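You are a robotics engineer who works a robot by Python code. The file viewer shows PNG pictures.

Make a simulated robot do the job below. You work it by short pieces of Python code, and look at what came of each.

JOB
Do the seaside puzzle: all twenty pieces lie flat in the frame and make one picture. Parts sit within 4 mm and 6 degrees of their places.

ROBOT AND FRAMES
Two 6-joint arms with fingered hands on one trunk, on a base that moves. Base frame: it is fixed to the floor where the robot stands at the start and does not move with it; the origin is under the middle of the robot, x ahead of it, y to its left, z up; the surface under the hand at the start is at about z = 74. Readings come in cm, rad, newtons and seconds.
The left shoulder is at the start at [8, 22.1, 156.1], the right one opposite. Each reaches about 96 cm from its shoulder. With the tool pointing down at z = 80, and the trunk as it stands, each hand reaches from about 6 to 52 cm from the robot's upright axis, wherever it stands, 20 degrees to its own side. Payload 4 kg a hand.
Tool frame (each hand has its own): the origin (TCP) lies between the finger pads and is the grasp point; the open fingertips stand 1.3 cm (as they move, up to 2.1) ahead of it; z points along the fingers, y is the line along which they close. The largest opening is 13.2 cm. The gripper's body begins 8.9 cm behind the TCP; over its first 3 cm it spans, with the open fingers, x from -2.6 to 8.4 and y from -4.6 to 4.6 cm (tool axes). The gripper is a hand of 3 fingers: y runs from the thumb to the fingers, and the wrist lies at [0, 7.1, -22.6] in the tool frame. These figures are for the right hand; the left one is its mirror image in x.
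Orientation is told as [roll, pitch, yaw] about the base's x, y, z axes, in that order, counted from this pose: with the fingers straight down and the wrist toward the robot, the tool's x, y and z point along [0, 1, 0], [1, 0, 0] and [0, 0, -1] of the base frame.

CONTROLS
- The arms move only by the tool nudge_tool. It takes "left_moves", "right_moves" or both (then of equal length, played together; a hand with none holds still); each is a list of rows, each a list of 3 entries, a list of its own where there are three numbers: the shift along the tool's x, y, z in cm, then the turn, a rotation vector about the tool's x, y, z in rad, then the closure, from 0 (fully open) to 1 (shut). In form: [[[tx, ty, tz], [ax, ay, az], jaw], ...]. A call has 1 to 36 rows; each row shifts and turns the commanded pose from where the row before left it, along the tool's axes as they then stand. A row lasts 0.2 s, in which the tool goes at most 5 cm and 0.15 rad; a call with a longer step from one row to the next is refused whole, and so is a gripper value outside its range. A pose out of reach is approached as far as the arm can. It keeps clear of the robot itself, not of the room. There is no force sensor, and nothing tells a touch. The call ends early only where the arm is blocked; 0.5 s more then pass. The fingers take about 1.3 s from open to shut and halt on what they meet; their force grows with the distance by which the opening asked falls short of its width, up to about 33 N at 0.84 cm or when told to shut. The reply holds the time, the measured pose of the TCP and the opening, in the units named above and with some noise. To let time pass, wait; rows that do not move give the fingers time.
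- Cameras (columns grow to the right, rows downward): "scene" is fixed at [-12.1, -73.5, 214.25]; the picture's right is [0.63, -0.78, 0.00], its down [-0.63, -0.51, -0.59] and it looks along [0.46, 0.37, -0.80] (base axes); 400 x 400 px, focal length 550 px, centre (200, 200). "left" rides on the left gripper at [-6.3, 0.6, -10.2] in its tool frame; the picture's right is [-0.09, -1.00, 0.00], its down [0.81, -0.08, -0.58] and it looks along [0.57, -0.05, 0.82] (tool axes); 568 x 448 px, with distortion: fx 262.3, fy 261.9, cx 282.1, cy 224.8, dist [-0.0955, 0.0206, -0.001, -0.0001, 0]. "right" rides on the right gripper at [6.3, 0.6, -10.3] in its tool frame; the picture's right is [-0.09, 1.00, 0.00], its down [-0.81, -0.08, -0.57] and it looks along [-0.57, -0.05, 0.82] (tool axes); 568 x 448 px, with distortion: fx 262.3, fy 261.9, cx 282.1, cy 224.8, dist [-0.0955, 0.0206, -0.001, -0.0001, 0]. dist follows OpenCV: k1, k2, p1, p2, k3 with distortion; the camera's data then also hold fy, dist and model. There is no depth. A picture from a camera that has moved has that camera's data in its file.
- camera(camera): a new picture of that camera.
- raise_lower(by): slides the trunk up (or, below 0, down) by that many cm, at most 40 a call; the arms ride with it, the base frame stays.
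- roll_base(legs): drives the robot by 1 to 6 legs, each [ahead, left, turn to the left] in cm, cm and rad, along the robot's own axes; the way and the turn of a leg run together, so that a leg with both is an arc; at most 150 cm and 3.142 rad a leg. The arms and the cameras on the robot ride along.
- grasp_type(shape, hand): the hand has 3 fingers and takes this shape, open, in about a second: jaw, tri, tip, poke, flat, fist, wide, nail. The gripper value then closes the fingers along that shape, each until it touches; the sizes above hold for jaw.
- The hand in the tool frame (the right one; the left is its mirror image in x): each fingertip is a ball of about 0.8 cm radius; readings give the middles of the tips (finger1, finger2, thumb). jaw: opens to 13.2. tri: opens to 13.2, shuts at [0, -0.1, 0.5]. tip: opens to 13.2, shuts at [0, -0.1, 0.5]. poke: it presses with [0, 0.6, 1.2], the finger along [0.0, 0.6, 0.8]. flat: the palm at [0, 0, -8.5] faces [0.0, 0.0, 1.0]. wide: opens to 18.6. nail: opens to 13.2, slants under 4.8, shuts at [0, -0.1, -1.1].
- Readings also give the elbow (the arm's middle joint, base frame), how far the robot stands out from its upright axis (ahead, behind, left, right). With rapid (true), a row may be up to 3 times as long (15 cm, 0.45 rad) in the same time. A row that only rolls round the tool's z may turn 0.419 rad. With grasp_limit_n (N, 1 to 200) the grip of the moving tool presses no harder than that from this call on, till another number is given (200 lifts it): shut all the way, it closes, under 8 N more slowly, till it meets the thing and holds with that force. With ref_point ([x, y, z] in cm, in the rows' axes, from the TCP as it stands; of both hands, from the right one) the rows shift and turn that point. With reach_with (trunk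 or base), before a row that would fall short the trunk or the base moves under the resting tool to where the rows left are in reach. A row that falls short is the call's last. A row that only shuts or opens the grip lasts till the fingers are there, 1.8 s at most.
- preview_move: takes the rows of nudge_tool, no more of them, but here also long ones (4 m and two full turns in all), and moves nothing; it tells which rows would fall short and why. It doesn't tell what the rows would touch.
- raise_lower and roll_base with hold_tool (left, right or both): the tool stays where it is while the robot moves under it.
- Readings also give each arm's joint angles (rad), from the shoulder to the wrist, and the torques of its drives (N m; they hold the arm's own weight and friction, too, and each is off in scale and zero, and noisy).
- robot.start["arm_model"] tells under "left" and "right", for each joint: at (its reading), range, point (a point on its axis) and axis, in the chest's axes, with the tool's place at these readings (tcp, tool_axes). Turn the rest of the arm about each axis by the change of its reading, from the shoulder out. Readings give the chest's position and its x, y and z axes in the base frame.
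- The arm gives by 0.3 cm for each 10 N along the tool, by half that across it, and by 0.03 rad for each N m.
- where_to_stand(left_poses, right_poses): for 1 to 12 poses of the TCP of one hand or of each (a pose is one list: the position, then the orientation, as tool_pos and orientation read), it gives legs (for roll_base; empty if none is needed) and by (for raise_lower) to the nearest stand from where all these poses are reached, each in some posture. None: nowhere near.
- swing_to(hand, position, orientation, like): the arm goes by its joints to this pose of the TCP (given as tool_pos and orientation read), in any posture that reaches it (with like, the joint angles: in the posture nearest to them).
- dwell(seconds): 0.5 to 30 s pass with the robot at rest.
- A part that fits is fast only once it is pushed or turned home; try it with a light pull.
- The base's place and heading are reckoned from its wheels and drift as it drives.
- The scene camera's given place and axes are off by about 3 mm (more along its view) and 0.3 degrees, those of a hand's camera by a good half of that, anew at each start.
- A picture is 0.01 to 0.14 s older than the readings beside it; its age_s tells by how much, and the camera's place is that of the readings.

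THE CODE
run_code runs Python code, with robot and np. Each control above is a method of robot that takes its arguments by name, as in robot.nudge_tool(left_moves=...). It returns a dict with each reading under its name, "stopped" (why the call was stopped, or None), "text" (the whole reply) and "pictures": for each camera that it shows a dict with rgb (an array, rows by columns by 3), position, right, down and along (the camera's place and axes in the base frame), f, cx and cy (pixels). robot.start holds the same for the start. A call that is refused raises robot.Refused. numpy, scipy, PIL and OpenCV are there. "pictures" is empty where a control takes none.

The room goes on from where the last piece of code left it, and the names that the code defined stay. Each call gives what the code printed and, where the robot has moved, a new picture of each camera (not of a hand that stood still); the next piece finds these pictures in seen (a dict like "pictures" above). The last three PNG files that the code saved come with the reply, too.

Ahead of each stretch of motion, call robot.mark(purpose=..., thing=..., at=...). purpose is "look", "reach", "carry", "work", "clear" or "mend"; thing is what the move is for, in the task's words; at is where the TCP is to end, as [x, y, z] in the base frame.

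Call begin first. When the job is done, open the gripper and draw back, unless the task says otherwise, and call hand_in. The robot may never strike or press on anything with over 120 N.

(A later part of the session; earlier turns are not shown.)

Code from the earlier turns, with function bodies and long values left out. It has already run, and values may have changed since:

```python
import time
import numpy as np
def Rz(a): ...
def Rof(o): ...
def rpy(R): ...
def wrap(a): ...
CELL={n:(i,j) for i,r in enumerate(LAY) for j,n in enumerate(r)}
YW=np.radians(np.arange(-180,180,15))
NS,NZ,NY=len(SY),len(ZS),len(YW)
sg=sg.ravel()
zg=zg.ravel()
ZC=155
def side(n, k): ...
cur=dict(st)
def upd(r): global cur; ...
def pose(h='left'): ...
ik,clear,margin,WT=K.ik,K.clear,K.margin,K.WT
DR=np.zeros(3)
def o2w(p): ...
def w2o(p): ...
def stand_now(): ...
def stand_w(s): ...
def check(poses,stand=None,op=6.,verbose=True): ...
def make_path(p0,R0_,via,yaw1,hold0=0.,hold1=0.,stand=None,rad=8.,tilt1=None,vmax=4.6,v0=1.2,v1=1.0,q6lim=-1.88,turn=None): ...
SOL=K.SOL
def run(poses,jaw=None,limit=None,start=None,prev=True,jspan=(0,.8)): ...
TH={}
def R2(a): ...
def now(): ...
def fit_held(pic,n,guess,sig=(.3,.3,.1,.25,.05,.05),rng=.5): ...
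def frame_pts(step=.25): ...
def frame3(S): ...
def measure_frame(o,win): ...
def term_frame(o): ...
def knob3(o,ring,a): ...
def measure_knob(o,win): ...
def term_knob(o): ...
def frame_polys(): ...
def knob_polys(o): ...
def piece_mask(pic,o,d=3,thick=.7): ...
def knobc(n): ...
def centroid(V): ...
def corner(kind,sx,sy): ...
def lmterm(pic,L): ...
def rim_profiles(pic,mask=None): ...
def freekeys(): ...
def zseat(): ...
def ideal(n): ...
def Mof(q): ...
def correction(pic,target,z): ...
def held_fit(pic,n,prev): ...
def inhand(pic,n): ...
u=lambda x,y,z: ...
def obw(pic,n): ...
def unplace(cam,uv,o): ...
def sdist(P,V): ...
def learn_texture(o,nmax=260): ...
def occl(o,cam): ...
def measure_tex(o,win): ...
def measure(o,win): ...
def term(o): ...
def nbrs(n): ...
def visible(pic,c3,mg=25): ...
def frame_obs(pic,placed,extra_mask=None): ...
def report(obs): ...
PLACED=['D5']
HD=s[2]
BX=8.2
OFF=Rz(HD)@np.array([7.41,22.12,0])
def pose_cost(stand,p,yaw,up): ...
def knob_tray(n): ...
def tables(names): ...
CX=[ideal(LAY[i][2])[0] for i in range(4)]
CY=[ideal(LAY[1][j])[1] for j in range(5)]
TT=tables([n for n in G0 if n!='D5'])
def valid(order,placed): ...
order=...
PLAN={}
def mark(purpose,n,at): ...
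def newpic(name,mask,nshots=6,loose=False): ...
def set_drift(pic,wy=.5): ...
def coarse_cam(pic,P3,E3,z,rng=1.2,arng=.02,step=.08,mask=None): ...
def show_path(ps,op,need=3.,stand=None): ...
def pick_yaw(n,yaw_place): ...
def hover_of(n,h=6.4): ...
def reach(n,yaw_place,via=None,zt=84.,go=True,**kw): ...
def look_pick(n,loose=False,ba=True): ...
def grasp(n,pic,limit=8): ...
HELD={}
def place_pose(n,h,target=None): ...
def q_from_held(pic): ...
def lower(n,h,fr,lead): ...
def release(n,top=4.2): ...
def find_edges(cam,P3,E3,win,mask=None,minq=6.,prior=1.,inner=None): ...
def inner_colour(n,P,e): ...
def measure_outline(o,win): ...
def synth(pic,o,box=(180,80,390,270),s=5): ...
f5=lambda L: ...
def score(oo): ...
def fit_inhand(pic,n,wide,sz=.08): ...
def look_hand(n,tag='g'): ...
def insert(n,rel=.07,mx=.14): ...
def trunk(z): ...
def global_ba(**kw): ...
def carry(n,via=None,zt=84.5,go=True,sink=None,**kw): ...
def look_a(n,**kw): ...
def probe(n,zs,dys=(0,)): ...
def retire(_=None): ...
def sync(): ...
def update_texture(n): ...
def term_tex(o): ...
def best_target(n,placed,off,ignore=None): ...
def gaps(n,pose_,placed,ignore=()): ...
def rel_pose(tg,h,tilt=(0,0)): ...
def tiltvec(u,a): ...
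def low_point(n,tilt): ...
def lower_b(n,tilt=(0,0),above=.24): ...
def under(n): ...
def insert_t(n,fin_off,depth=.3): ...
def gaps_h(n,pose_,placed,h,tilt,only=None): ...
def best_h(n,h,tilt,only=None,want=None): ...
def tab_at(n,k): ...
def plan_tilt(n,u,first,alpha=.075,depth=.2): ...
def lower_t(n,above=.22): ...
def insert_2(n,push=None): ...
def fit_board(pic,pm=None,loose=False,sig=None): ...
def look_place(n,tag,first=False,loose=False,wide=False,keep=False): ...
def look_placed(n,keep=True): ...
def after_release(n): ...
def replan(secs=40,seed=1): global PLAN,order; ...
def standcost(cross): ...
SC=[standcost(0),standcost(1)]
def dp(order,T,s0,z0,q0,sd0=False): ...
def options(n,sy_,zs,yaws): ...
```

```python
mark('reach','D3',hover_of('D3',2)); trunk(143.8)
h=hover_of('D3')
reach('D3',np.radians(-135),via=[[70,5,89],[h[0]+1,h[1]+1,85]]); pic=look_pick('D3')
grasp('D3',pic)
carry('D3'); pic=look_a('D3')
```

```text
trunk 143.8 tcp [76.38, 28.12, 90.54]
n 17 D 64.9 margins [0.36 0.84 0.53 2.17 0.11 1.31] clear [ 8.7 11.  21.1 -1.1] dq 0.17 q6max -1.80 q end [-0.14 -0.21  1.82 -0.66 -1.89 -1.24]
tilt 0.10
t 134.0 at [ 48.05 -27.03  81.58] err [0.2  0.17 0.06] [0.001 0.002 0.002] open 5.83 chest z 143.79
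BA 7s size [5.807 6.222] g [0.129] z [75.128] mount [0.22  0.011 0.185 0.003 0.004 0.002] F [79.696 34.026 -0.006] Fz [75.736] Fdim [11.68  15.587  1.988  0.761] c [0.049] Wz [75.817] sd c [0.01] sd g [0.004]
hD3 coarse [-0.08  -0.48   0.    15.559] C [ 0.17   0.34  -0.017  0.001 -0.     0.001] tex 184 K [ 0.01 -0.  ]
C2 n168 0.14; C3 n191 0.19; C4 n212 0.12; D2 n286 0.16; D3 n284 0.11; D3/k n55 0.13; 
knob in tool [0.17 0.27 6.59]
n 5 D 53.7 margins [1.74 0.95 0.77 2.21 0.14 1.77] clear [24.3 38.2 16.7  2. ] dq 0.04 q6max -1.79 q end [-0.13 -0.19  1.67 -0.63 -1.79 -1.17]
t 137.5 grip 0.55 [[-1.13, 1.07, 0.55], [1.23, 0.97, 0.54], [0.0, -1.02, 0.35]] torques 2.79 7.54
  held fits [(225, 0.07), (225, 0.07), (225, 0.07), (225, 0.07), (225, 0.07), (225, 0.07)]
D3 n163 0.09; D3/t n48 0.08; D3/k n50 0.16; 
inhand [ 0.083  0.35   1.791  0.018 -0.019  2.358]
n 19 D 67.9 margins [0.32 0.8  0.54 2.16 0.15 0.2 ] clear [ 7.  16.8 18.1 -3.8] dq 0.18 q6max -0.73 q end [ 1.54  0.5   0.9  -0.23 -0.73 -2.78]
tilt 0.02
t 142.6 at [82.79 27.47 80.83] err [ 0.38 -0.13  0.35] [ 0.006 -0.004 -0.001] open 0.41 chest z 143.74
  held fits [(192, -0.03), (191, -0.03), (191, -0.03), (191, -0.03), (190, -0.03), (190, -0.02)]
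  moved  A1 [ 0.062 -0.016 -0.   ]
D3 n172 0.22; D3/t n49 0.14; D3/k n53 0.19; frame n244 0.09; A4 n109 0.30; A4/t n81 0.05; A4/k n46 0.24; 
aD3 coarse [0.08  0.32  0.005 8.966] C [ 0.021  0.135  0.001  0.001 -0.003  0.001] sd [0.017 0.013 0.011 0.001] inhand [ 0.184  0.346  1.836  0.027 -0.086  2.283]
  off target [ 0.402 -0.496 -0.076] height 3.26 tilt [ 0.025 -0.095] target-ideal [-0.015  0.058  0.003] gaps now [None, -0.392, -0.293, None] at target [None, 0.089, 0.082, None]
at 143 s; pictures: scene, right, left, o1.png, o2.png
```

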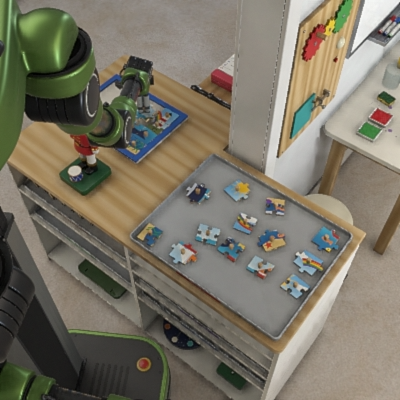

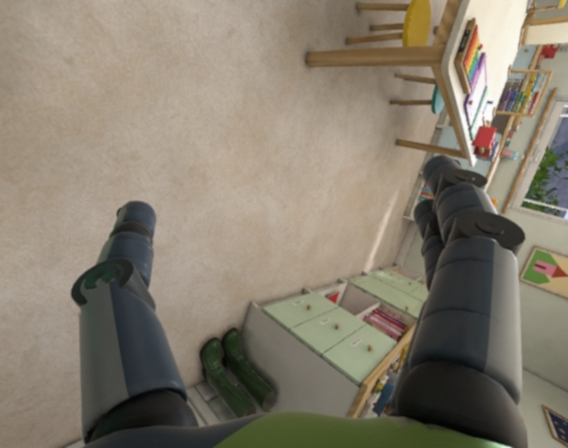

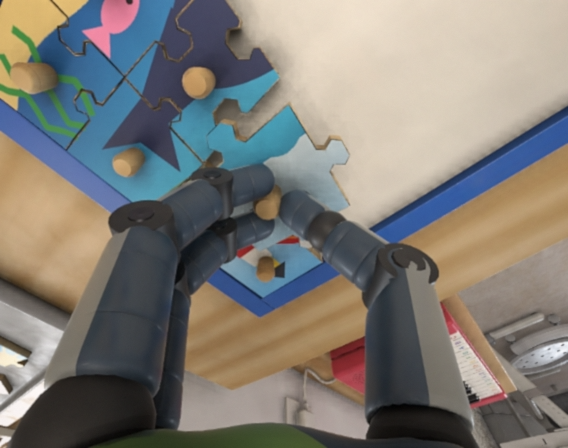

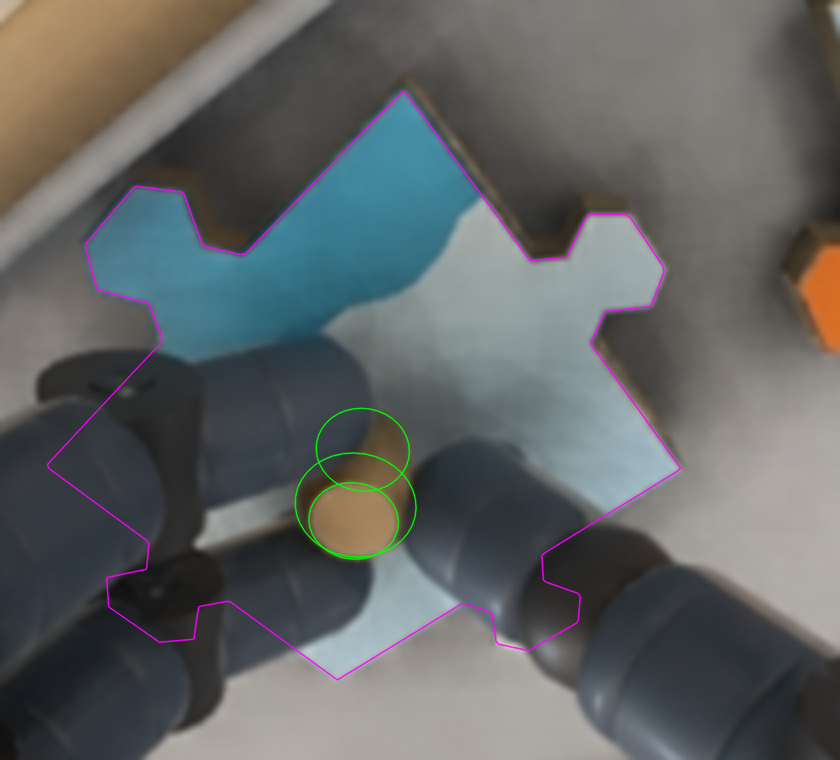

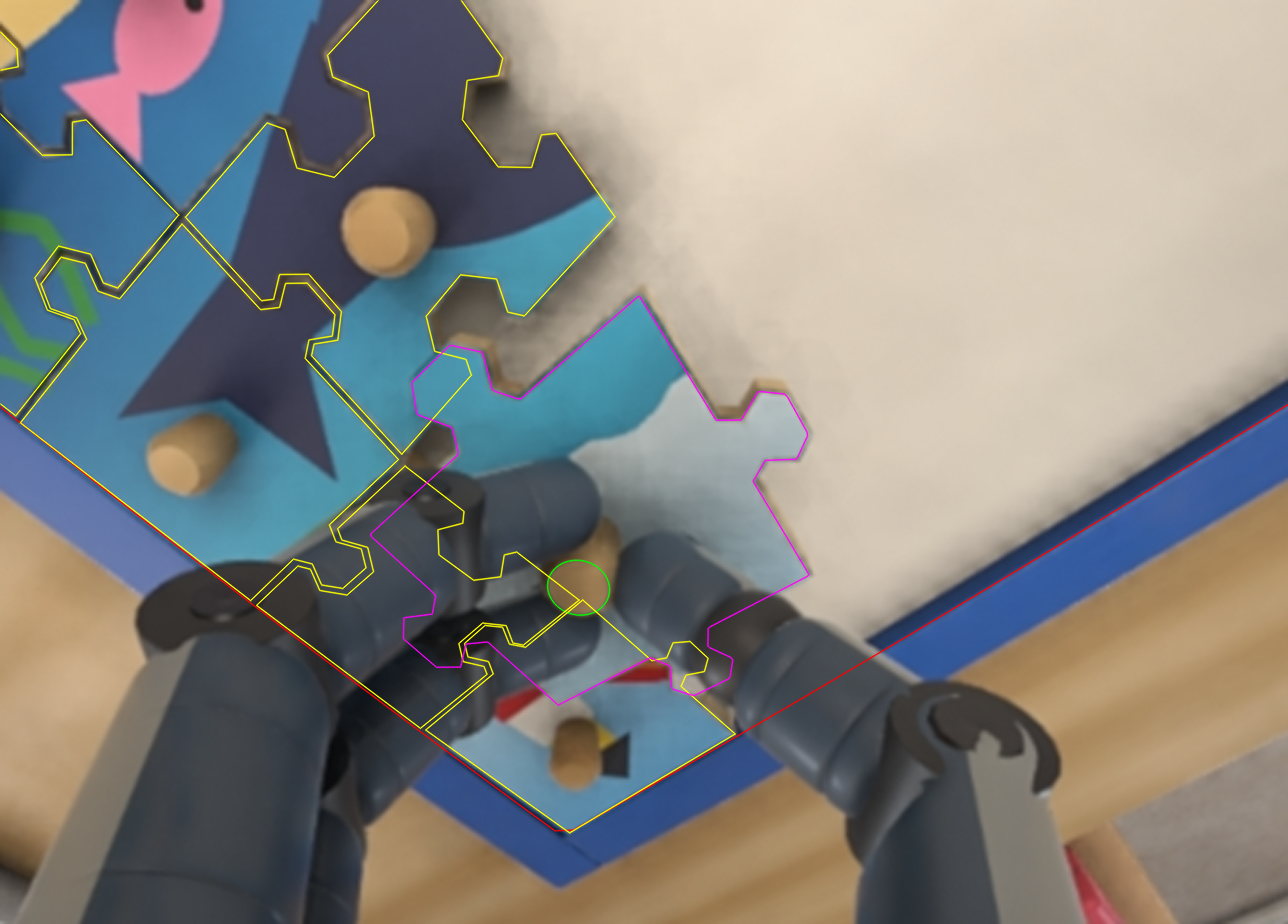

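```python
plan_tilt('D3',(-1,.5),[2],.05,.2)
lower_t('D3'); pic=look_place('D3','b',wide=True); plan_tilt('D3',*HELD['plan']); under('D3'); print(cur['left_fingertips'])
```

```text
stage 1 [-0.015  0.059  0.003] gap 0.083 stage 2 [0.008 0.054 0.007] gap 0.128 he 0.66 lp 0.21 floor room 0.44 others tabs over top [np.float64(0.03)]
n 4 D 70.0 margins [0.32 1.58 0.67 2.58 1.26 0.27] clear [ 7.  20.1 18.7 14.8] dq 0.09 q6max -0.70 q end [ 1.55  0.59  0.7  -0.28 -0.7  -2.67]
t 143.9 at [82.46 28.1  78.47] err [ 0.04  0.02 -0.27] [-0.001  0.007 -0.004] open 0.41 chest z 143.74
  torques 17.46 7.75
  held fits [(214, 0.02), (214, 0.02), (214, 0.02), (214, 0.02), (214, 0.02), (214, 0.02)]
D3 n171 0.17; D3/t n50 0.10; D3/k n55 0.26; frame n203 0.06; A4 n56 0.28; A4/t n76 0.07; A4/k n54 0.24; 
bD3 coarse [-0.08   0.     0.     7.687] C [ 0.088  0.227  0.107  0.001 -0.001  0.003] sd [0.014 0.012 0.009 0.001] inhand [ 0.168  0.341  1.816  0.028 -0.085  2.283]
  off target [-0.098  0.111 -0.002] height 1.01 tilt [-0.022 -0.038] target-ideal [-0.014  0.059  0.003] gaps now [None, -0.055, 0.028, None] at target [None, 0.089, 0.083, None]
  stage 1 [-0.015  0.06   0.003] gap 0.083 stage 2 [0.008 0.053 0.007] gap 0.128 he 0.66 lp 0.21 floor room 0.44 others tabs over top [np.float64(0.03)]
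  underside off target [-0.07   0.095 -0.002] lowest point over neighbours 0.13 gaps [None, -0.025, 0.032, None]
[[-1.25, 0.98, 0.53], [1.18, 0.73, 0.52], [-0.01, -0.89, 0.28]]
at 144 s; pictures: scene, left, o2.png
```

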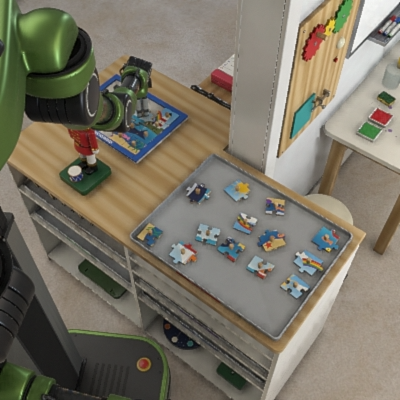

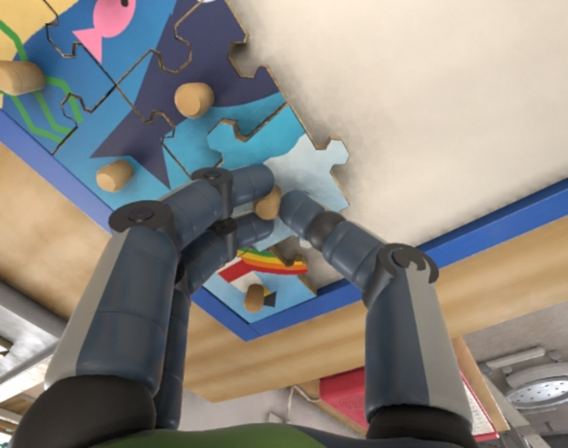

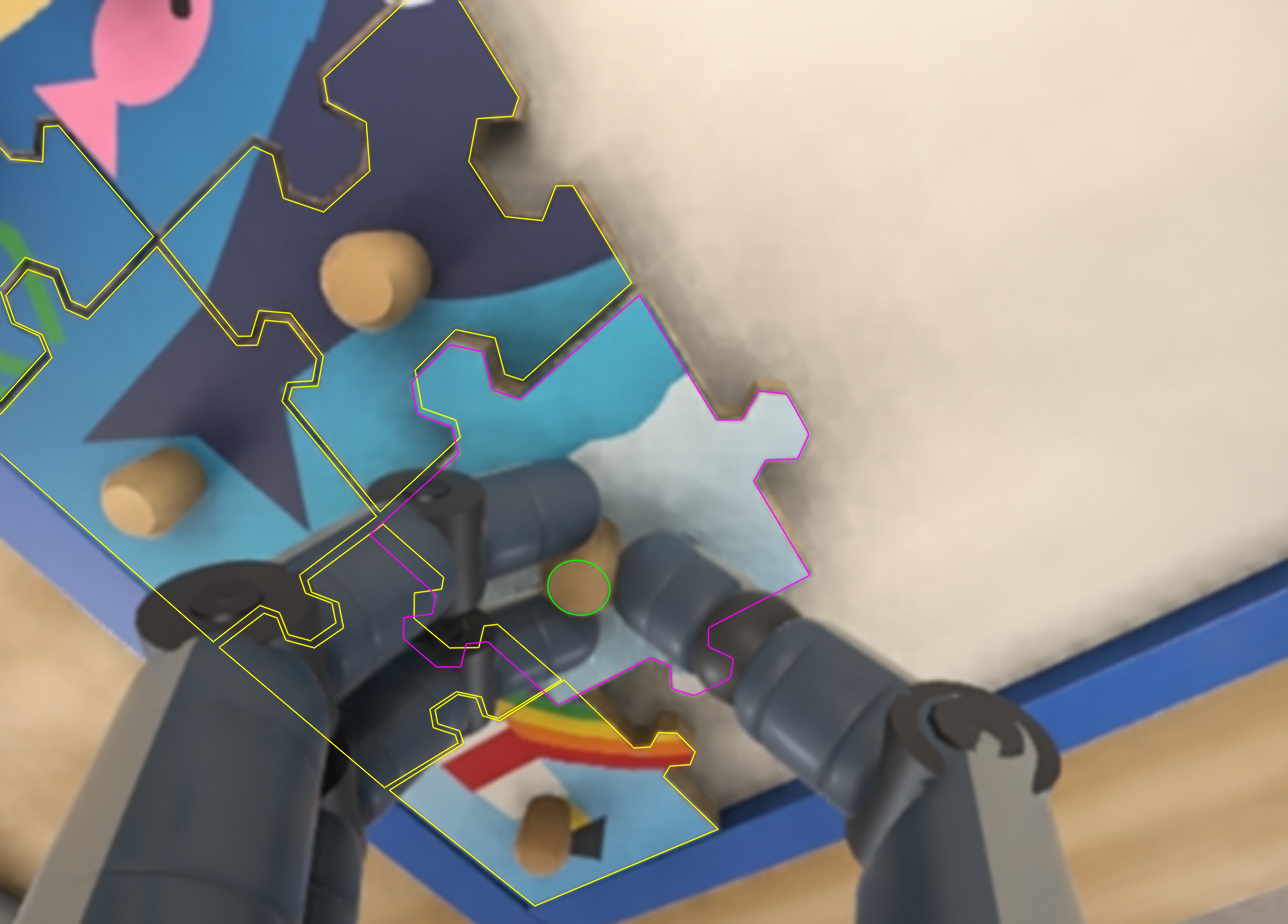

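```python
insert_2('D3',push=(0,-.06,0)); pic=look_place('D3','s',wide=True)
```

```text
n 8 D 71.1 margins [0.32 1.51 0.51 2.48 1.31 0.33] clear [ 6.9 19.4 17.5 15.8] dq 0.04 q6max -0.66 q end [ 1.53  0.65  0.55 -0.38 -0.66 -2.59]
  torques before 17.46 7.75
t 145.8 at [82.4  27.96 77.6 ] err [-0.1   0.1   0.07] [ 0.002 -0.002  0.002] open 0.41 chest z 143.74
  torques 17.55 7.79
  held fits [(216, 0.01), (216, 0.01), (215, 0.01), (215, 0.01), (215, 0.01), (215, 0.01)]
D3 n172 0.14; D3/t n51 0.07; D3/k n53 0.20; frame n195 0.06; B2/t n18 0.09; A4 n53 0.36; A4/t n79 0.08; A4/k n50 0.25; 
sD3 coarse [0.    0.08  0.005 8.712] C [ 0.035  0.25   0.014  0.001 -0.002  0.   ] sd [0.017 0.014 0.011 0.001] inhand [ 0.165  0.339  1.808  0.032 -0.086  2.279]
  off target [-0.049 -0.045 -0.004] height 0.04 tilt [ 0.005 -0.001] target-ideal [-0.045  0.068  0.009] gaps now [None, 0.029, 0.107, None] at target [None, 0.107, 0.097, None]
at 146 s; pictures: scene, left, o2.png
```

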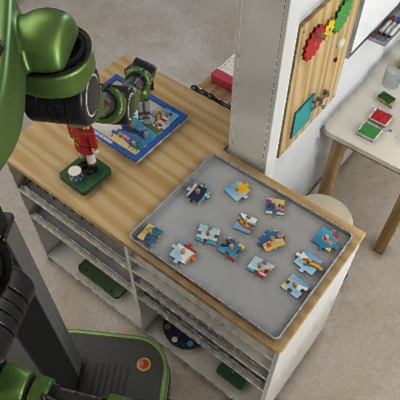

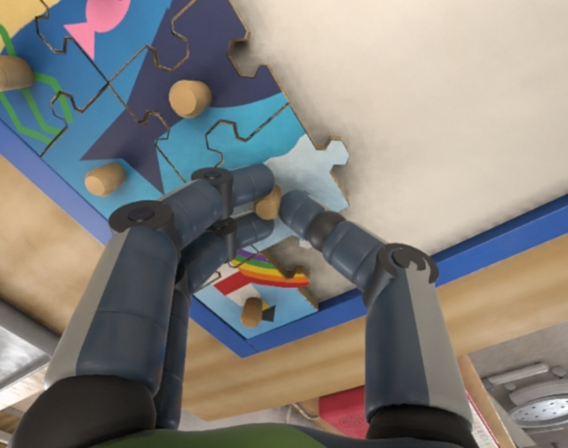

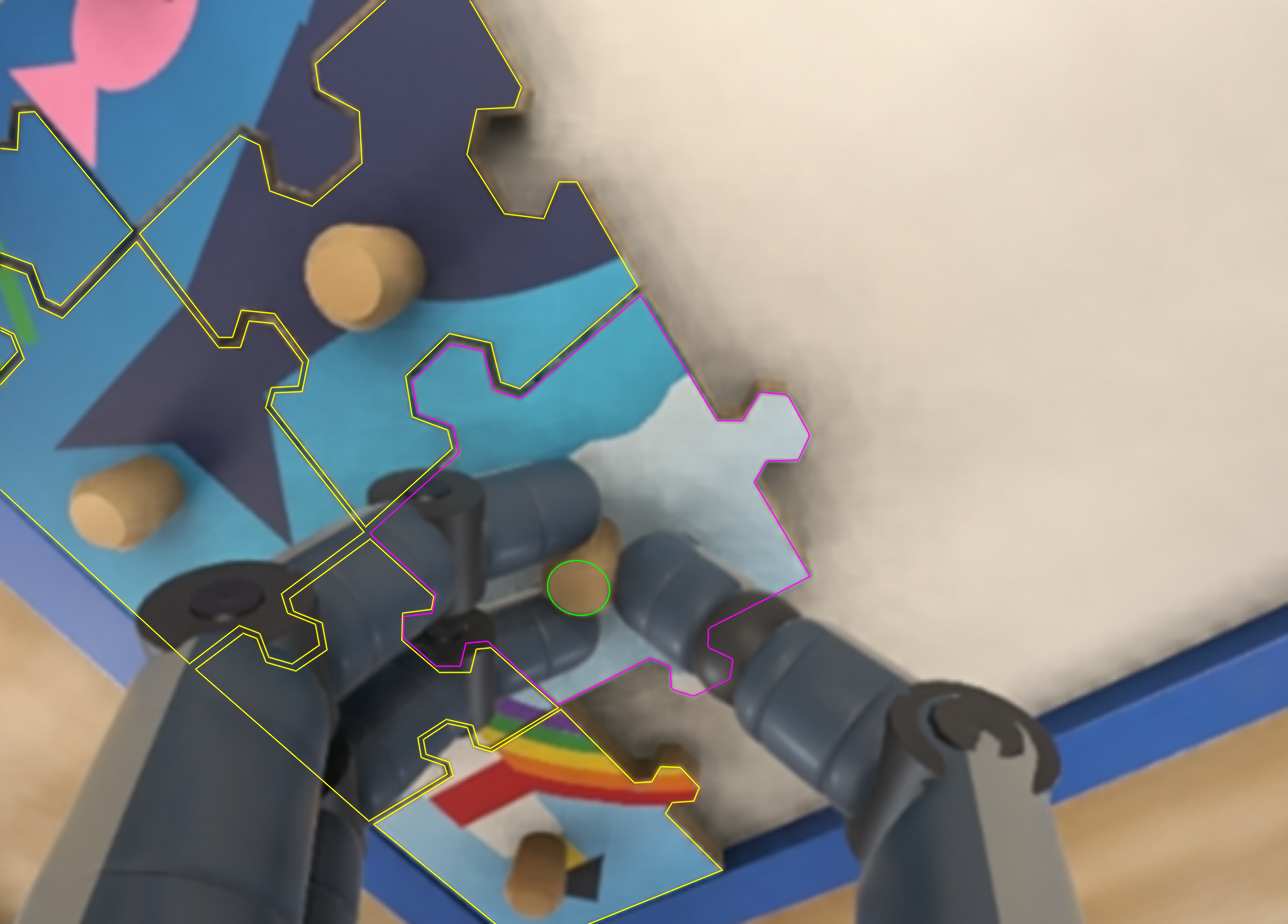

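```python
release('D3'); after_release('D3')
import inspect
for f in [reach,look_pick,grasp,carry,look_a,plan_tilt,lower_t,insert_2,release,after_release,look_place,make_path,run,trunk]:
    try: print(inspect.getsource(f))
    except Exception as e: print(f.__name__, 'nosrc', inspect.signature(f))
```

```text
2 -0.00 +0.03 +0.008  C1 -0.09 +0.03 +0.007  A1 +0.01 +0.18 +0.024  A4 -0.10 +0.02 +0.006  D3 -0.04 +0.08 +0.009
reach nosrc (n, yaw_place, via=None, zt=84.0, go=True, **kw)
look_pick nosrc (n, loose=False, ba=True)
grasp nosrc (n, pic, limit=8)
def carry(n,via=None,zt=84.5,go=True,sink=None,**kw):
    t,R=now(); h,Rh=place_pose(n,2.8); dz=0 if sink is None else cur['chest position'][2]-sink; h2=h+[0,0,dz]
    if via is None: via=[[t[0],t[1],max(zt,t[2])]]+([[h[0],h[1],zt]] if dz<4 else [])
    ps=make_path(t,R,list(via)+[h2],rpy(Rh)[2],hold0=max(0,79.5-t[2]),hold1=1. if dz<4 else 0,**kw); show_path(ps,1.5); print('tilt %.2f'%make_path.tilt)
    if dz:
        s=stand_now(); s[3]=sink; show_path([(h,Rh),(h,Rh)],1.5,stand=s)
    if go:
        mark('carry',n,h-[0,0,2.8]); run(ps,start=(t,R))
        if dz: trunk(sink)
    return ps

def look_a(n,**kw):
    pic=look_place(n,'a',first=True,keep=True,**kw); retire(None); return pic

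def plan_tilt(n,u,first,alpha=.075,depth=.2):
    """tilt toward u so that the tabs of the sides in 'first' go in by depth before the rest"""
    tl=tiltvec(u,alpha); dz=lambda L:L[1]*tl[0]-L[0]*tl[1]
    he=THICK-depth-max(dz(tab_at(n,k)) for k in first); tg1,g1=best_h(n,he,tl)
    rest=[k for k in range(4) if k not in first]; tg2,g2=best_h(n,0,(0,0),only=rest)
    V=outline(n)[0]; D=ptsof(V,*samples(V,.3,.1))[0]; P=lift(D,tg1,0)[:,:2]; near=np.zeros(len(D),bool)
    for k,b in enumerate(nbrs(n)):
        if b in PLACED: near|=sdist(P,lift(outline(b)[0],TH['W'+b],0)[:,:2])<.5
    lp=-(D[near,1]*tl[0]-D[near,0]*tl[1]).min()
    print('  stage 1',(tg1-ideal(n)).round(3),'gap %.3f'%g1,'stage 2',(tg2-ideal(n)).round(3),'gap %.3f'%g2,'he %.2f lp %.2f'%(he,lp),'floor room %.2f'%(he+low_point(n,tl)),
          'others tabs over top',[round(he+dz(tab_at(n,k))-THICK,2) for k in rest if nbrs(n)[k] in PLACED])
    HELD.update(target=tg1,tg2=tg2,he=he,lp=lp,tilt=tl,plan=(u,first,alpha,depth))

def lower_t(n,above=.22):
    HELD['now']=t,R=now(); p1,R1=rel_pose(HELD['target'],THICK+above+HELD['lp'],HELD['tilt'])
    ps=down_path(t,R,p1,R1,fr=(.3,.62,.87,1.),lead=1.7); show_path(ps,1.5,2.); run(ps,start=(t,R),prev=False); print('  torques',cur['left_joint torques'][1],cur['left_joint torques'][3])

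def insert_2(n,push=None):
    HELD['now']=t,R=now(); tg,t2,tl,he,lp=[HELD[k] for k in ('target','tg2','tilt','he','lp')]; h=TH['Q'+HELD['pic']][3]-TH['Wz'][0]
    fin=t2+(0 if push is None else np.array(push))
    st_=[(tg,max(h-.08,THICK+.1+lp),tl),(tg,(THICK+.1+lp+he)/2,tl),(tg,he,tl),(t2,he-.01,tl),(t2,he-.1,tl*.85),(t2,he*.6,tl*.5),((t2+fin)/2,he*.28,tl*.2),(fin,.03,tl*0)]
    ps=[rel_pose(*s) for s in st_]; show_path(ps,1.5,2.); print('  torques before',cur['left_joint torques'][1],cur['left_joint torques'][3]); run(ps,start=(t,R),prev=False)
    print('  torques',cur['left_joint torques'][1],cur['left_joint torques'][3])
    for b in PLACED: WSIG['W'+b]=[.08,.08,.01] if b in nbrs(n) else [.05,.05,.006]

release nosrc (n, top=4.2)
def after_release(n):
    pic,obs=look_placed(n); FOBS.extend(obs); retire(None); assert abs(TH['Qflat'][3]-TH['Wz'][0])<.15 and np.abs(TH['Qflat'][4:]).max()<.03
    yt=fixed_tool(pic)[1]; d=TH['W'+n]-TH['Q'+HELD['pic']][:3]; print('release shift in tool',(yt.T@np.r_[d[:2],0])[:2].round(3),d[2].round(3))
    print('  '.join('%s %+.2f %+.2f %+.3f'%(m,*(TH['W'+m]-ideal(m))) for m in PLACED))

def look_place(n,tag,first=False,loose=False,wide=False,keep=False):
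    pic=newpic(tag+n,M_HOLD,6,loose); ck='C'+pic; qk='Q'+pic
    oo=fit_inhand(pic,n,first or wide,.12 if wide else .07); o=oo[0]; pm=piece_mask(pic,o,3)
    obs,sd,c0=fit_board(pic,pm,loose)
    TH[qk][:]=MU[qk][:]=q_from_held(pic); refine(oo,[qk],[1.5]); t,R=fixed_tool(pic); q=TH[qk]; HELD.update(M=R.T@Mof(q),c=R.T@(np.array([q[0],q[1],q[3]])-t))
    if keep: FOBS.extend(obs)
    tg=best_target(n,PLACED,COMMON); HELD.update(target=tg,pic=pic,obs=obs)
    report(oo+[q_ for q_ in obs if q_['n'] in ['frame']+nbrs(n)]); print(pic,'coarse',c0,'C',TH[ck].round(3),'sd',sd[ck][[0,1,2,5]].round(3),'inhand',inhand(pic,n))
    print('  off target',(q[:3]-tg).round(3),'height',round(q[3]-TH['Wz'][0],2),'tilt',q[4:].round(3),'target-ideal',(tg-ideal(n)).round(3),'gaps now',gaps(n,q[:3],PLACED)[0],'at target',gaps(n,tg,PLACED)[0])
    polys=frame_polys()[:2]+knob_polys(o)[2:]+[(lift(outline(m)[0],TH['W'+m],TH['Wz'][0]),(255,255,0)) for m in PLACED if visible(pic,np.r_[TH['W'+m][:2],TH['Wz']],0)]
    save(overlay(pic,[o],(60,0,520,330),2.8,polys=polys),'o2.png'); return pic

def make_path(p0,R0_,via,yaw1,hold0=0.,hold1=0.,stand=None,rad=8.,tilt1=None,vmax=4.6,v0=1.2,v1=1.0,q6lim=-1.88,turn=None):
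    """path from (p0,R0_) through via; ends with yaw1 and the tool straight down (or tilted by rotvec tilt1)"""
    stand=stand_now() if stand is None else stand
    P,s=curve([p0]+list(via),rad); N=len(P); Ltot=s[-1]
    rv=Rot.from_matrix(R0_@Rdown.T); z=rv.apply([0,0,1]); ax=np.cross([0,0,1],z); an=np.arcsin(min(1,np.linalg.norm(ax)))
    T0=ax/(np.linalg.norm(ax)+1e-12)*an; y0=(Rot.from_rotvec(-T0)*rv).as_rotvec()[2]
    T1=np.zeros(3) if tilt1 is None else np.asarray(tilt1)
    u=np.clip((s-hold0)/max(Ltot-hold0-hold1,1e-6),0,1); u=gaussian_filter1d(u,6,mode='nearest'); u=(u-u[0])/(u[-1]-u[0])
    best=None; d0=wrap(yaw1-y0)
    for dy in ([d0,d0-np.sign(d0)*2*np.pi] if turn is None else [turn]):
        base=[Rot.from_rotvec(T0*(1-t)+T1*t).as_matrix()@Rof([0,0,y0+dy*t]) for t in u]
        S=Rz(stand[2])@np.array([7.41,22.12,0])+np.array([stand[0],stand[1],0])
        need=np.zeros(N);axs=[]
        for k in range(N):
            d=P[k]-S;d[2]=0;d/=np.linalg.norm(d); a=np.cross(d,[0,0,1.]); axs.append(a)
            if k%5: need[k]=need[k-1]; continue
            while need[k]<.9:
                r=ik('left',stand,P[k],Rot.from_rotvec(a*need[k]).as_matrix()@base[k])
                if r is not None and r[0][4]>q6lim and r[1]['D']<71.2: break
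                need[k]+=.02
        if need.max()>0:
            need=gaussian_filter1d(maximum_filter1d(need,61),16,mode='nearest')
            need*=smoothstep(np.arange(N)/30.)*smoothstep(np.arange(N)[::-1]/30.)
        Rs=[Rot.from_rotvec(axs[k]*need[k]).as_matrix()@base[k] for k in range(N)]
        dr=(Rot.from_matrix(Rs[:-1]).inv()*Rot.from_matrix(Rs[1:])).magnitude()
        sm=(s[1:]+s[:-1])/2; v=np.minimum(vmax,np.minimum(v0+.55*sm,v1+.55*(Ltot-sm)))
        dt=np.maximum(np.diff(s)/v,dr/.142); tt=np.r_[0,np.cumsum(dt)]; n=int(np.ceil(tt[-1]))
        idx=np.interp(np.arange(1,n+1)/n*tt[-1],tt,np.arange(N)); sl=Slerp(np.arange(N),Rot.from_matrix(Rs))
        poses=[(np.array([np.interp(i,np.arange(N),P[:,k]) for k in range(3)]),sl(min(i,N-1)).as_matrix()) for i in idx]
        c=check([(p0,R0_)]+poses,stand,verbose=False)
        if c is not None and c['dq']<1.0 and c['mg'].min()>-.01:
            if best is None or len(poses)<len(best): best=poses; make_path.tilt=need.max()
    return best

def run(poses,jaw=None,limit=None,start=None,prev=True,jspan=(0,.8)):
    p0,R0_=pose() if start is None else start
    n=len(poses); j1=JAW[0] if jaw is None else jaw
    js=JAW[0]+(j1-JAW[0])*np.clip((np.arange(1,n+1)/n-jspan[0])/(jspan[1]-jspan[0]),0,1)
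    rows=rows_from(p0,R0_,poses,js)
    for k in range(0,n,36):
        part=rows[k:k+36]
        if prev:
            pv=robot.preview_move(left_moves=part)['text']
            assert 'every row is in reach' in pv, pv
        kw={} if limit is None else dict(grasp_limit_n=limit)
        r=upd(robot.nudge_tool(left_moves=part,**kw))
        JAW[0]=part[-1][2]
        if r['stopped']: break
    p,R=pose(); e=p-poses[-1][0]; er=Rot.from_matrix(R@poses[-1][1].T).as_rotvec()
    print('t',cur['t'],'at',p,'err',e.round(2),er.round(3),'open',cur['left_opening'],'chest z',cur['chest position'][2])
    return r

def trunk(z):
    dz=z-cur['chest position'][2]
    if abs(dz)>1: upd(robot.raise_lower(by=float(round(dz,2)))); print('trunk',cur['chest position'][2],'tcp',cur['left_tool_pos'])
at 148 s; pictures: scene, left, o3.png
```

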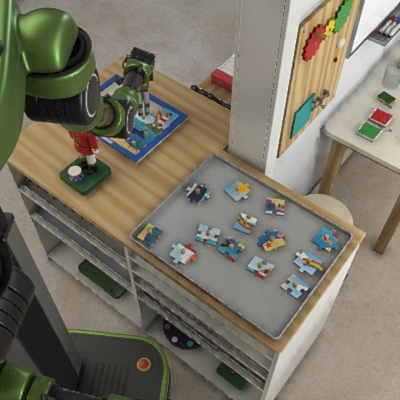

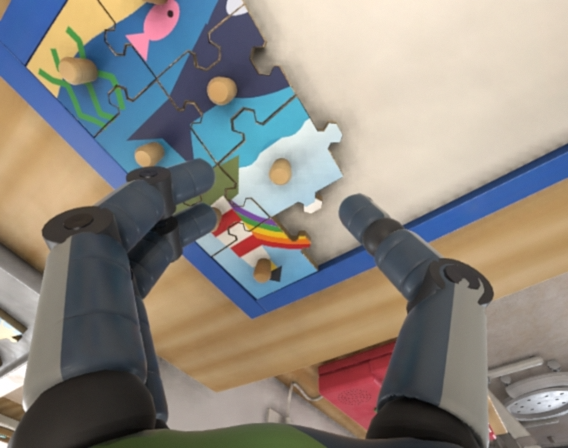

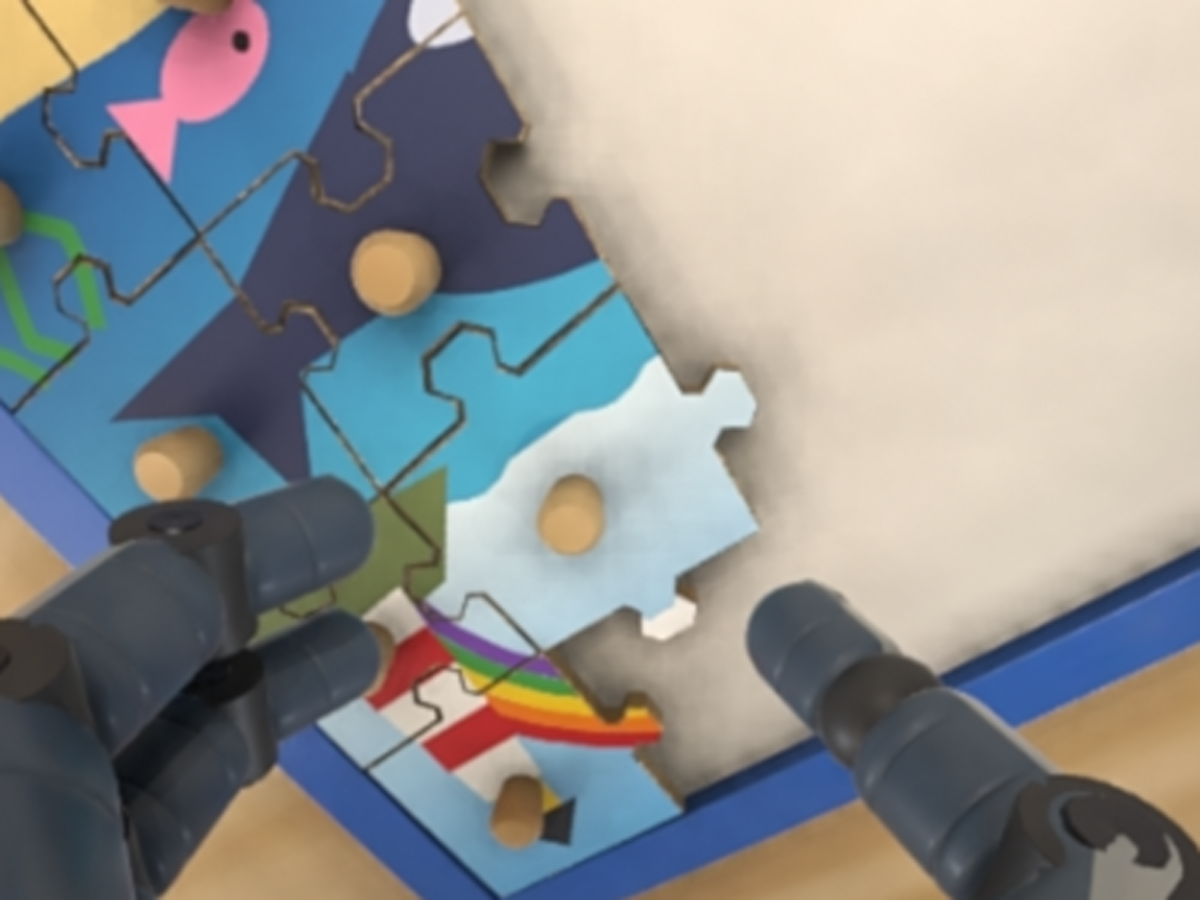

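```python
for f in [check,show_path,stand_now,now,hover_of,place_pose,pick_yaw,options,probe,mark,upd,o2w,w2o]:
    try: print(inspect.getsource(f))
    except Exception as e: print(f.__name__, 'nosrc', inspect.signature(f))
print(stand_now(),cur['robot x, y, heading'],DR)
for n in ['A3','B3','B1','B4','D1','C3','C2','B5','A5','D2','C4','C5','A2']: print(n,knob_tray(n).round(1),ideal(n).round(2))
```

```text
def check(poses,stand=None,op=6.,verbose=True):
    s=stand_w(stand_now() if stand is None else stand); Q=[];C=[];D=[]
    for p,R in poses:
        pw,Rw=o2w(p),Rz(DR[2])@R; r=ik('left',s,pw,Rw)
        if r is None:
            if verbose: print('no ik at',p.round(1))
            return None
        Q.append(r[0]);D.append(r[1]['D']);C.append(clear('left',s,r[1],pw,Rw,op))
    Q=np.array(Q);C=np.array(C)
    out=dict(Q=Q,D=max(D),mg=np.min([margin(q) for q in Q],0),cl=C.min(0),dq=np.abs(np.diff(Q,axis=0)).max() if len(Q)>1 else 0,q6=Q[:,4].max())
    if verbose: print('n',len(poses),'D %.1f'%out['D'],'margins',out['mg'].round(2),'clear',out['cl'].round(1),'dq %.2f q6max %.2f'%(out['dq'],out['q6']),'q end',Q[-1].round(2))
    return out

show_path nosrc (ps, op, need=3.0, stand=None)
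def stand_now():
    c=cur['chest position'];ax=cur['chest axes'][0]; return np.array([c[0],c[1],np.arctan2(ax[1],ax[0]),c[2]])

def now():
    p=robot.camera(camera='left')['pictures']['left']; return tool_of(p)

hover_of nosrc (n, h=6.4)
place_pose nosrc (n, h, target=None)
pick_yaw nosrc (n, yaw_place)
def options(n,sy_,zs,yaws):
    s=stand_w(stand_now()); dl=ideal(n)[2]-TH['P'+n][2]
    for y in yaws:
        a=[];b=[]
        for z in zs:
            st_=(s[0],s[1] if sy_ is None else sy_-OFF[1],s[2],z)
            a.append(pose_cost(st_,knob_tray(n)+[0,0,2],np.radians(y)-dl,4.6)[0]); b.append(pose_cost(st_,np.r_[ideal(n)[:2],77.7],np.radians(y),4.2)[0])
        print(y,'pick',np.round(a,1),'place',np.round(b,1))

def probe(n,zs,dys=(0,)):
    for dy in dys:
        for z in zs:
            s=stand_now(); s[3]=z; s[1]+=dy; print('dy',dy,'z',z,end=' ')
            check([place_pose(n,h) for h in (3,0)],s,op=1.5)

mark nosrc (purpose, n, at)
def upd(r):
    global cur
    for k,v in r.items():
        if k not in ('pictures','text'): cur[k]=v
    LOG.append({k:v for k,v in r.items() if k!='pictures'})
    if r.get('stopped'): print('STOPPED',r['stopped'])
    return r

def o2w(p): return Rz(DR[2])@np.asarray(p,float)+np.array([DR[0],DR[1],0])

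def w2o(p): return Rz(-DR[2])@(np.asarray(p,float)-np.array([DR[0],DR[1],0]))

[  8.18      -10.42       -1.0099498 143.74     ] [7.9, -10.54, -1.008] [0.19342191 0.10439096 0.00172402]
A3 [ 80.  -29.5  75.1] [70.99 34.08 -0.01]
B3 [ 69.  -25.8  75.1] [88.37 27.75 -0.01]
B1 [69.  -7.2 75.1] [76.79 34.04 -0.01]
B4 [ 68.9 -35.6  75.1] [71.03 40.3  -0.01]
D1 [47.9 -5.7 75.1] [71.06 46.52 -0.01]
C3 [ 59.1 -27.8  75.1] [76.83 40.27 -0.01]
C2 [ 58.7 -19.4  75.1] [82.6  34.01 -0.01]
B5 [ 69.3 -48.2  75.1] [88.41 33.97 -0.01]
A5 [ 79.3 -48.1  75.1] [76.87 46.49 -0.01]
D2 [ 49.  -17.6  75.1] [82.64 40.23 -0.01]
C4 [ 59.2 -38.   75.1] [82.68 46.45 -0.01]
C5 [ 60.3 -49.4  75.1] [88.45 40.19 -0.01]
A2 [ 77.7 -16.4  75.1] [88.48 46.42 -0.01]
at 148 s; pictures: none, as the robot has not moved
```

```python
zs=[130,135,140,145,150,155]
for n,ys in [('A3',[-90,-75,-60,-45,-30]),('B3',[-135,-120,-105,-90]),('B1',[-90,-75,-60,-45])]:
    for sy in [None,-10]:
        print(n,sy); options(n,sy,zs,ys)
```

```text
A3 None
-90 pick [ 0.  0.  0.  0.  1. inf] place [inf inf inf inf inf inf]
-75 pick [0.  0.  0.  0.  0.9 inf] place [inf inf inf inf inf inf]
-60 pick [inf inf inf inf inf inf] place [inf inf inf inf inf inf]
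-45 pick [inf inf inf 0.7 1.1 inf] place [inf inf inf inf inf inf]
-30 pick [0.  0.  0.  0.  0.9 inf] place [inf inf inf inf inf inf]
A3 -10
-90 pick [0.  0.  0.  0.  0.4 inf] place [inf inf inf inf inf inf]
-75 pick [0.  0.  0.  0.  0.1 inf] place [inf inf inf inf inf inf]
-60 pick [inf inf 1.  0.6 0.5 inf] place [inf inf 2.3 inf inf inf]
-45 pick [inf inf inf inf inf inf] place [inf inf inf inf inf inf]
-30 pick [0.  0.  0.  0.  0.2 inf] place [inf inf inf inf inf inf]
B3 None
-135 pick [inf inf  0.  0.  0. inf] place [ 0.  0. inf inf inf inf]
-120 pick [0.3 0.  0.  0.  0.  0.6] place [0.  0.4 inf inf inf inf]
-105 pick [0.  0.  0.  0.  0.  0.1] place [0.  0.9 inf inf inf inf]
-90 pick [0. 0. 0. 0. 0. 0.] place [0.5 inf inf inf inf inf]
B3 -10
-135 pick [inf inf 0.5 0.  0.  0.7] place [0.7 inf inf inf inf inf]
-120 pick [inf 0.2 0.  0.  0.  0.2] place [0.3 inf inf inf inf inf]
-105 pick [0. 0. 0. 0. 0. 0.] place [0.8 inf inf inf inf inf]
-90 pick [0. 0. 0. 0. 0. 0.] place [inf inf inf inf inf inf]
B1 None
-90 pick [inf inf inf inf inf 0.6] place [inf inf 1.4 inf inf inf]
-75 pick [0.  inf inf inf 0.  0.2] place [inf inf 0.7 inf inf inf]
-60 pick [0. 0. 0. 0. 0. 0.] place [inf 2.1 inf inf inf inf]
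-45 pick [0. 0. 0. 0. 0. 0.] place [inf 1.5 inf inf inf inf]
B1 -10
-90 pick [inf inf inf inf inf inf] place [inf 1.6 inf inf inf inf]
-75 pick [inf inf inf inf inf 0.4] place [2.  0.7 inf inf inf inf]
-60 pick [ 0. inf inf inf  0.  0.] place [1.2 inf inf inf inf inf]
-45 pick [0. 0. 0. 0. 0. 0.] place [inf inf inf inf inf inf]
at 148 s; pictures: none, as the robot has not moved
```

```python
s=stand_w(stand_now())
def scan(n,sys_,zs,yaws,top=12,place_only=False):
    s=stand_w(stand_now()); dl=ideal(n)[2]-TH['P'+n][2]; res=[]
    for sy_ in sys_:
        for z in zs:
            st_=(s[0],s[1] if sy_ is None else sy_-OFF[1],s[2],z)
            for y in yaws:
                b=pose_cost(st_,np.r_[ideal(n)[:2],77.7],np.radians(y),4.2)[0]
                if not np.isfinite(b): continue
                a=0 if place_only else pose_cost(st_,knob_tray(n)+[0,0,2],np.radians(y)-dl,4.6)[0]
                res.append((a+b,sy_,z,y,a,b))
    res.sort(key=lambda r:(r[0],r[5]))
    for r in res[:top]: print(n,'sy',r[1],'z',r[2],'yaw',r[3],'pick %.1f place %.1f'%r[4:])
    return res
_=scan('A3',[-8,-10,-12,-14,-16],[134,137,140,143.7,147],range(-100,-30,7),14)
_=scan('B1',[-8,-10,-12,-14],[128,131,134,137,140,143.7],range(-100,-30,7),8)
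_=scan('B3',[None,-8,-10,-12],[128,131,134,137],range(-140,-80,10),12)
```

```text
A3 sy -10 z 140 yaw -65 pick 0.0 place 2.5
A3 sy -12 z 140 yaw -72 pick 0.0 place 2.8
A3 sy -8 z 143.7 yaw -72 pick 0.0 place 2.9
A3 sy -8 z 137 yaw -37 pick 0.1 place 2.9
A3 sy -12 z 137 yaw -65 pick 0.0 place 3.0
A3 sy -8 z 143.7 yaw -79 pick 0.0 place 3.0
A3 sy -12 z 140 yaw -79 pick 0.0 place 3.2
A3 sy -10 z 143.7 yaw -86 pick 0.0 place 3.7
A3 sy -10 z 140 yaw -58 pick inf place 2.3
A3 sy -8 z 140 yaw -51 pick inf place 2.3
A3 sy -8 z 140 yaw -58 pick inf place 2.4
A3 sy -10 z 137 yaw -44 pick inf place 2.6
A3 sy -12 z 137 yaw -58 pick inf place 2.6
A3 sy -10 z 137 yaw -51 pick inf place 2.8
B1 sy -8 z 134 yaw -58 pick 0.0 place 0.9
B1 sy -10 z 131 yaw -58 pick 0.0 place 1.0
B1 sy -10 z 131 yaw -51 pick 0.0 place 1.0
B1 sy -12 z 128 yaw -58 pick 0.0 place 1.1
B1 sy -12 z 128 yaw -65 pick 0.0 place 1.1
B1 sy -14 z 128 yaw -65 pick 0.0 place 1.2
B1 sy -12 z 128 yaw -51 pick 0.0 place 1.3
B1 sy -10 z 128 yaw -58 pick 0.0 place 1.6
B3 sy None z 128 yaw -100 pick 0.0 place 0.0
B3 sy None z 131 yaw -110 pick 0.0 place 0.0
B3 sy None z 128 yaw -110 pick 0.0 place 0.0
B3 sy None z 128 yaw -90 pick 0.0 place 0.0
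B3 sy None z 134 yaw -120 pick 0.0 place 0.1
B3 sy -8 z 128 yaw -100 pick 0.0 place 0.2
B3 sy None z 131 yaw -100 pick 0.0 place 0.2
B3 sy None z 131 yaw -120 pick 0.2 place 0.0
B3 sy -8 z 128 yaw -110 pick 0.3 place 0.0
B3 sy -8 z 131 yaw -110 pick 0.0 place 0.4
B3 sy None z 134 yaw -130 pick 0.5 place 0.0
B3 sy None z 134 yaw -110 pick 0.0 place 0.5
at 148 s; pictures: none, as the robot has not moved
```

```python
def detail(n,sy_,z,y,hs=(0,2.8,4.2),op=4):
    s=stand_w(stand_now()); st_=(s[0],s[1] if sy_ is None else sy_-OFF[1],s[2],z); R=Rof([0,0,np.radians(y)])
    for h in hs:
        p=np.r_[ideal(n)[:2],77.7+h]; r=ik('left',st_,p,R)
        if r is None: print('no ik',h); continue
        print(n,sy_,z,y,'h',h,'D %.1f'%r[1]['D'],'mg',margin(r[0]).round(2),'q',r[0].round(2),'cl',np.round(clear('left',st_,r[1],p,R,op),1))
for a in [(-10,140,-65),(-8,143.7,-72),(-8,137,-37),(-12,137,-65),(-9,142,-68)]: detail('A3',*a,hs=(0,4.2))
```

```text
A3 -10 140 -65 h 0 D 69.6 mg [0.14 1.56 0.71 2.15 0.79 1.36] q [ 1.73  0.6   0.74 -0.72 -1.22 -1.64] cl [ 3.8 26.1 17.3 16. ]
A3 -10 140 -65 h 4.2 D 67.3 mg [0.14 1.61 0.91 2.18 0.66 1.25] q [ 1.73  0.56  0.95 -0.69 -1.34 -1.75] cl [ 4.4 26.1 21.5 15.2]
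A3 -8 143.7 -72 h 0 D 70.1 mg [0.16 1.59 0.65 2.12 0.92 1.34] q [ 1.71  0.57  0.69 -0.74 -1.09 -1.66] cl [ 3.8 26.2 17.3 15.5]
A3 -8 143.7 -72 h 4.2 D 67.6 mg [0.16 1.66 0.89 2.18 0.79 1.22] q [ 1.71  0.51  0.93 -0.69 -1.22 -1.78] cl [ 3.8 26.2 21.5 14.3]
A3 -8 137 -37 h 0 D 69.7 mg [0.17 1.5  0.7  2.19 0.42 1.72] q [ 1.7   0.66  0.73 -0.68 -1.58 -1.28] cl [ 3.3 26.6 17.3 17.1]
A3 -8 137 -37 h 4.2 D 67.6 mg [0.17 1.54 0.89 2.18 0.3  1.62] q [ 1.7   0.62  0.92 -0.68 -1.71 -1.38] cl [ 4.  26.6 21.5 16.4]
A3 -12 137 -65 h 0 D 69.0 mg [0.11 1.54 0.76 2.16 0.74 1.29] q [ 1.75  0.62  0.8  -0.7  -1.26 -1.72] cl [ 3.2 26.1 17.3 16.3]
A3 -12 137 -65 h 4.2 D 66.9 mg [0.11 1.57 0.94 2.19 0.63 1.19] q [ 1.75  0.59  0.98 -0.67 -1.38 -1.81] cl [ 4.4 26.1 21.5 15.8]
A3 -9 142 -68 h 0 D 69.9 mg [0.15 1.57 0.67 2.13 0.85 1.36] q [ 1.72  0.59  0.71 -0.73 -1.16 -1.64] cl [ 4.1 26.1 17.3 15.8]
A3 -9 142 -68 h 4.2 D 67.5 mg [0.15 1.63 0.9  2.17 0.72 1.25] q [ 1.72  0.53  0.93 -0.69 -1.28 -1.76] cl [ 4.1 26.1 21.5 14.8]
at 148 s; pictures: none, as the robot has not moved
```

```python
def roll_to(sy_,bx=None,go=True):
    s=stand_w(stand_now()); dx=(BX if bx is None else bx)-s[0]; dy=sy_-OFF[1]-s[1]
    h=cur['robot x, y, heading'][2]; d=Rz(-DR[2])@np.array([dx,dy,0]); a,l,_=Rz(h).T@d
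    print('roll dx %.1f dy %.1f leg'%(dx,dy),round(a,2),round(l,2),'heading',round(s[2],4),'want',HD)
    if go:
        upd(robot.roll_base(legs=[[float(a),float(l),0.]])); print('t',cur['t'],'base',cur['robot x, y, heading'],'stand',stand_now().round(3),'tcp',cur['left_tool_pos'])
detail('A3',-8.5,143.7,-72,hs=(0,4.2))
print(BX,HD,OFF); roll_to(-8.5,bx=stand_w(stand_now())[0],go=False)
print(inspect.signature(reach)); print(pose(), hover_of('A3'), pick_yaw('A3',np.radians(-72)))
```

```text
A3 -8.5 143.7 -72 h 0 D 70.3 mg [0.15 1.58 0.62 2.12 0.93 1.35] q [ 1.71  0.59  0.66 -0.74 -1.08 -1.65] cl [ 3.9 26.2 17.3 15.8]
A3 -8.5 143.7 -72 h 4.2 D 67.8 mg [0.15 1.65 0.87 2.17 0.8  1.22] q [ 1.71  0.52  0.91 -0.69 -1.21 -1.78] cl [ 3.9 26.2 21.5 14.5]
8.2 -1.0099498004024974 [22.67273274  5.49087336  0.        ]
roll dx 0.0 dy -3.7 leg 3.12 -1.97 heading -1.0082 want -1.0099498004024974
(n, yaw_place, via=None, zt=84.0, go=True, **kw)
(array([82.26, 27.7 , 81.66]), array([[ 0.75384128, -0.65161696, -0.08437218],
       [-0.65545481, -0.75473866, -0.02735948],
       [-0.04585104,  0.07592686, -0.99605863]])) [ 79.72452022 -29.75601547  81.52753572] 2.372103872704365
at 148 s; pictures: none, as the robot has not moved
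```

```python
n='A3'; mark('reach',n,hover_of(n,2)); roll_to(-8.5,bx=stand_w(stand_now())[0])
t,R=now(); h=hover_of(n)
ps=reach(n,np.radians(-72),via=[[t[0]-1,t[1]-2,85],[74,0,85.5],[76,-22,85]],go=False)
```

```text
roll dx 0.0 dy -3.7 leg 3.12 -1.97 heading -1.0082 want -1.0099498004024974
t 149.7 base [7.83, -14.05, -1.008] stand [  8.22 -13.9   -1.01 143.76] tcp [82.44, 24.3, 81.71]
n 37 D 67.5 margins [0.36 1.12 0.82 2.13 0.13 0.38] clear [11.6  4.8 21.1  3.1] dq 0.18 q6max -0.93 q end [ 0.65  0.24  1.32  0.33 -0.93  2.62]
tilt 0.60
at 150 s; pictures: scene, right, left
```

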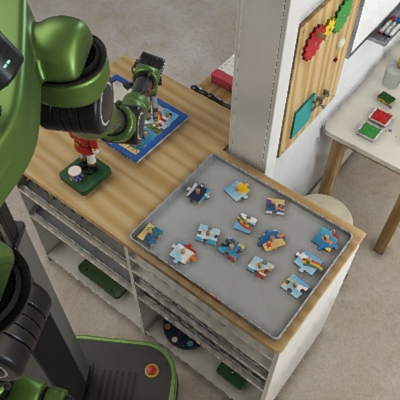

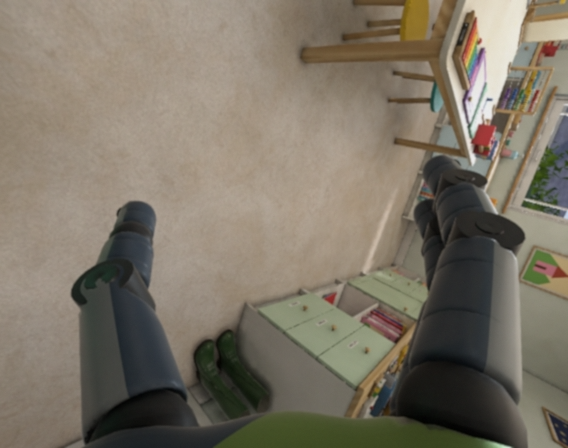

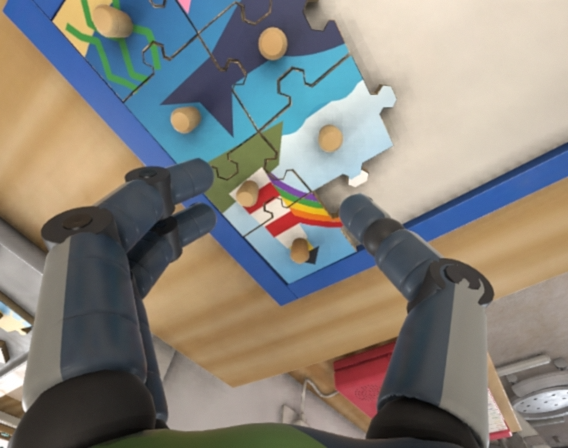

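```python
for via in ([[t[0]-1,t[1]-2,84.5],[71,2,85],[73,-22,84.5]],[[t[0]-2,t[1]-3,84],[72,0,84],[74,-24,84]],[[t[0]-2,t[1]-3,84],[69,-2,84],[74,-26,84]]):
    ps=reach(n,np.radians(-72),via=via,go=False)
```

```text
n 37 D 67.4 margins [0.36 1.05 0.75 2.12 0.14 0.38] clear [11.5  5.8 21.1  0.9] dq 0.17 q6max -0.93 q end [ 0.65  0.24  1.32  0.33 -0.93  2.62]
tilt 0.60
n 37 D 67.3 margins [0.36 1.08 0.81 2.13 0.14 0.38] clear [11.4  5.8 21.1  2. ] dq 0.17 q6max -0.93 q end [ 0.65  0.24  1.32  0.33 -0.93  2.62]
tilt 0.58
n 37 D 67.3 margins [0.36 1.02 0.74 2.13 0.14 0.38] clear [11.4  5.8 21.1  0.1] dq 0.17 q6max -0.93 q end [ 0.65  0.24  1.32  0.33 -0.93  2.62]
tilt 0.58
at 150 s; pictures: none, as the robot has not moved
```

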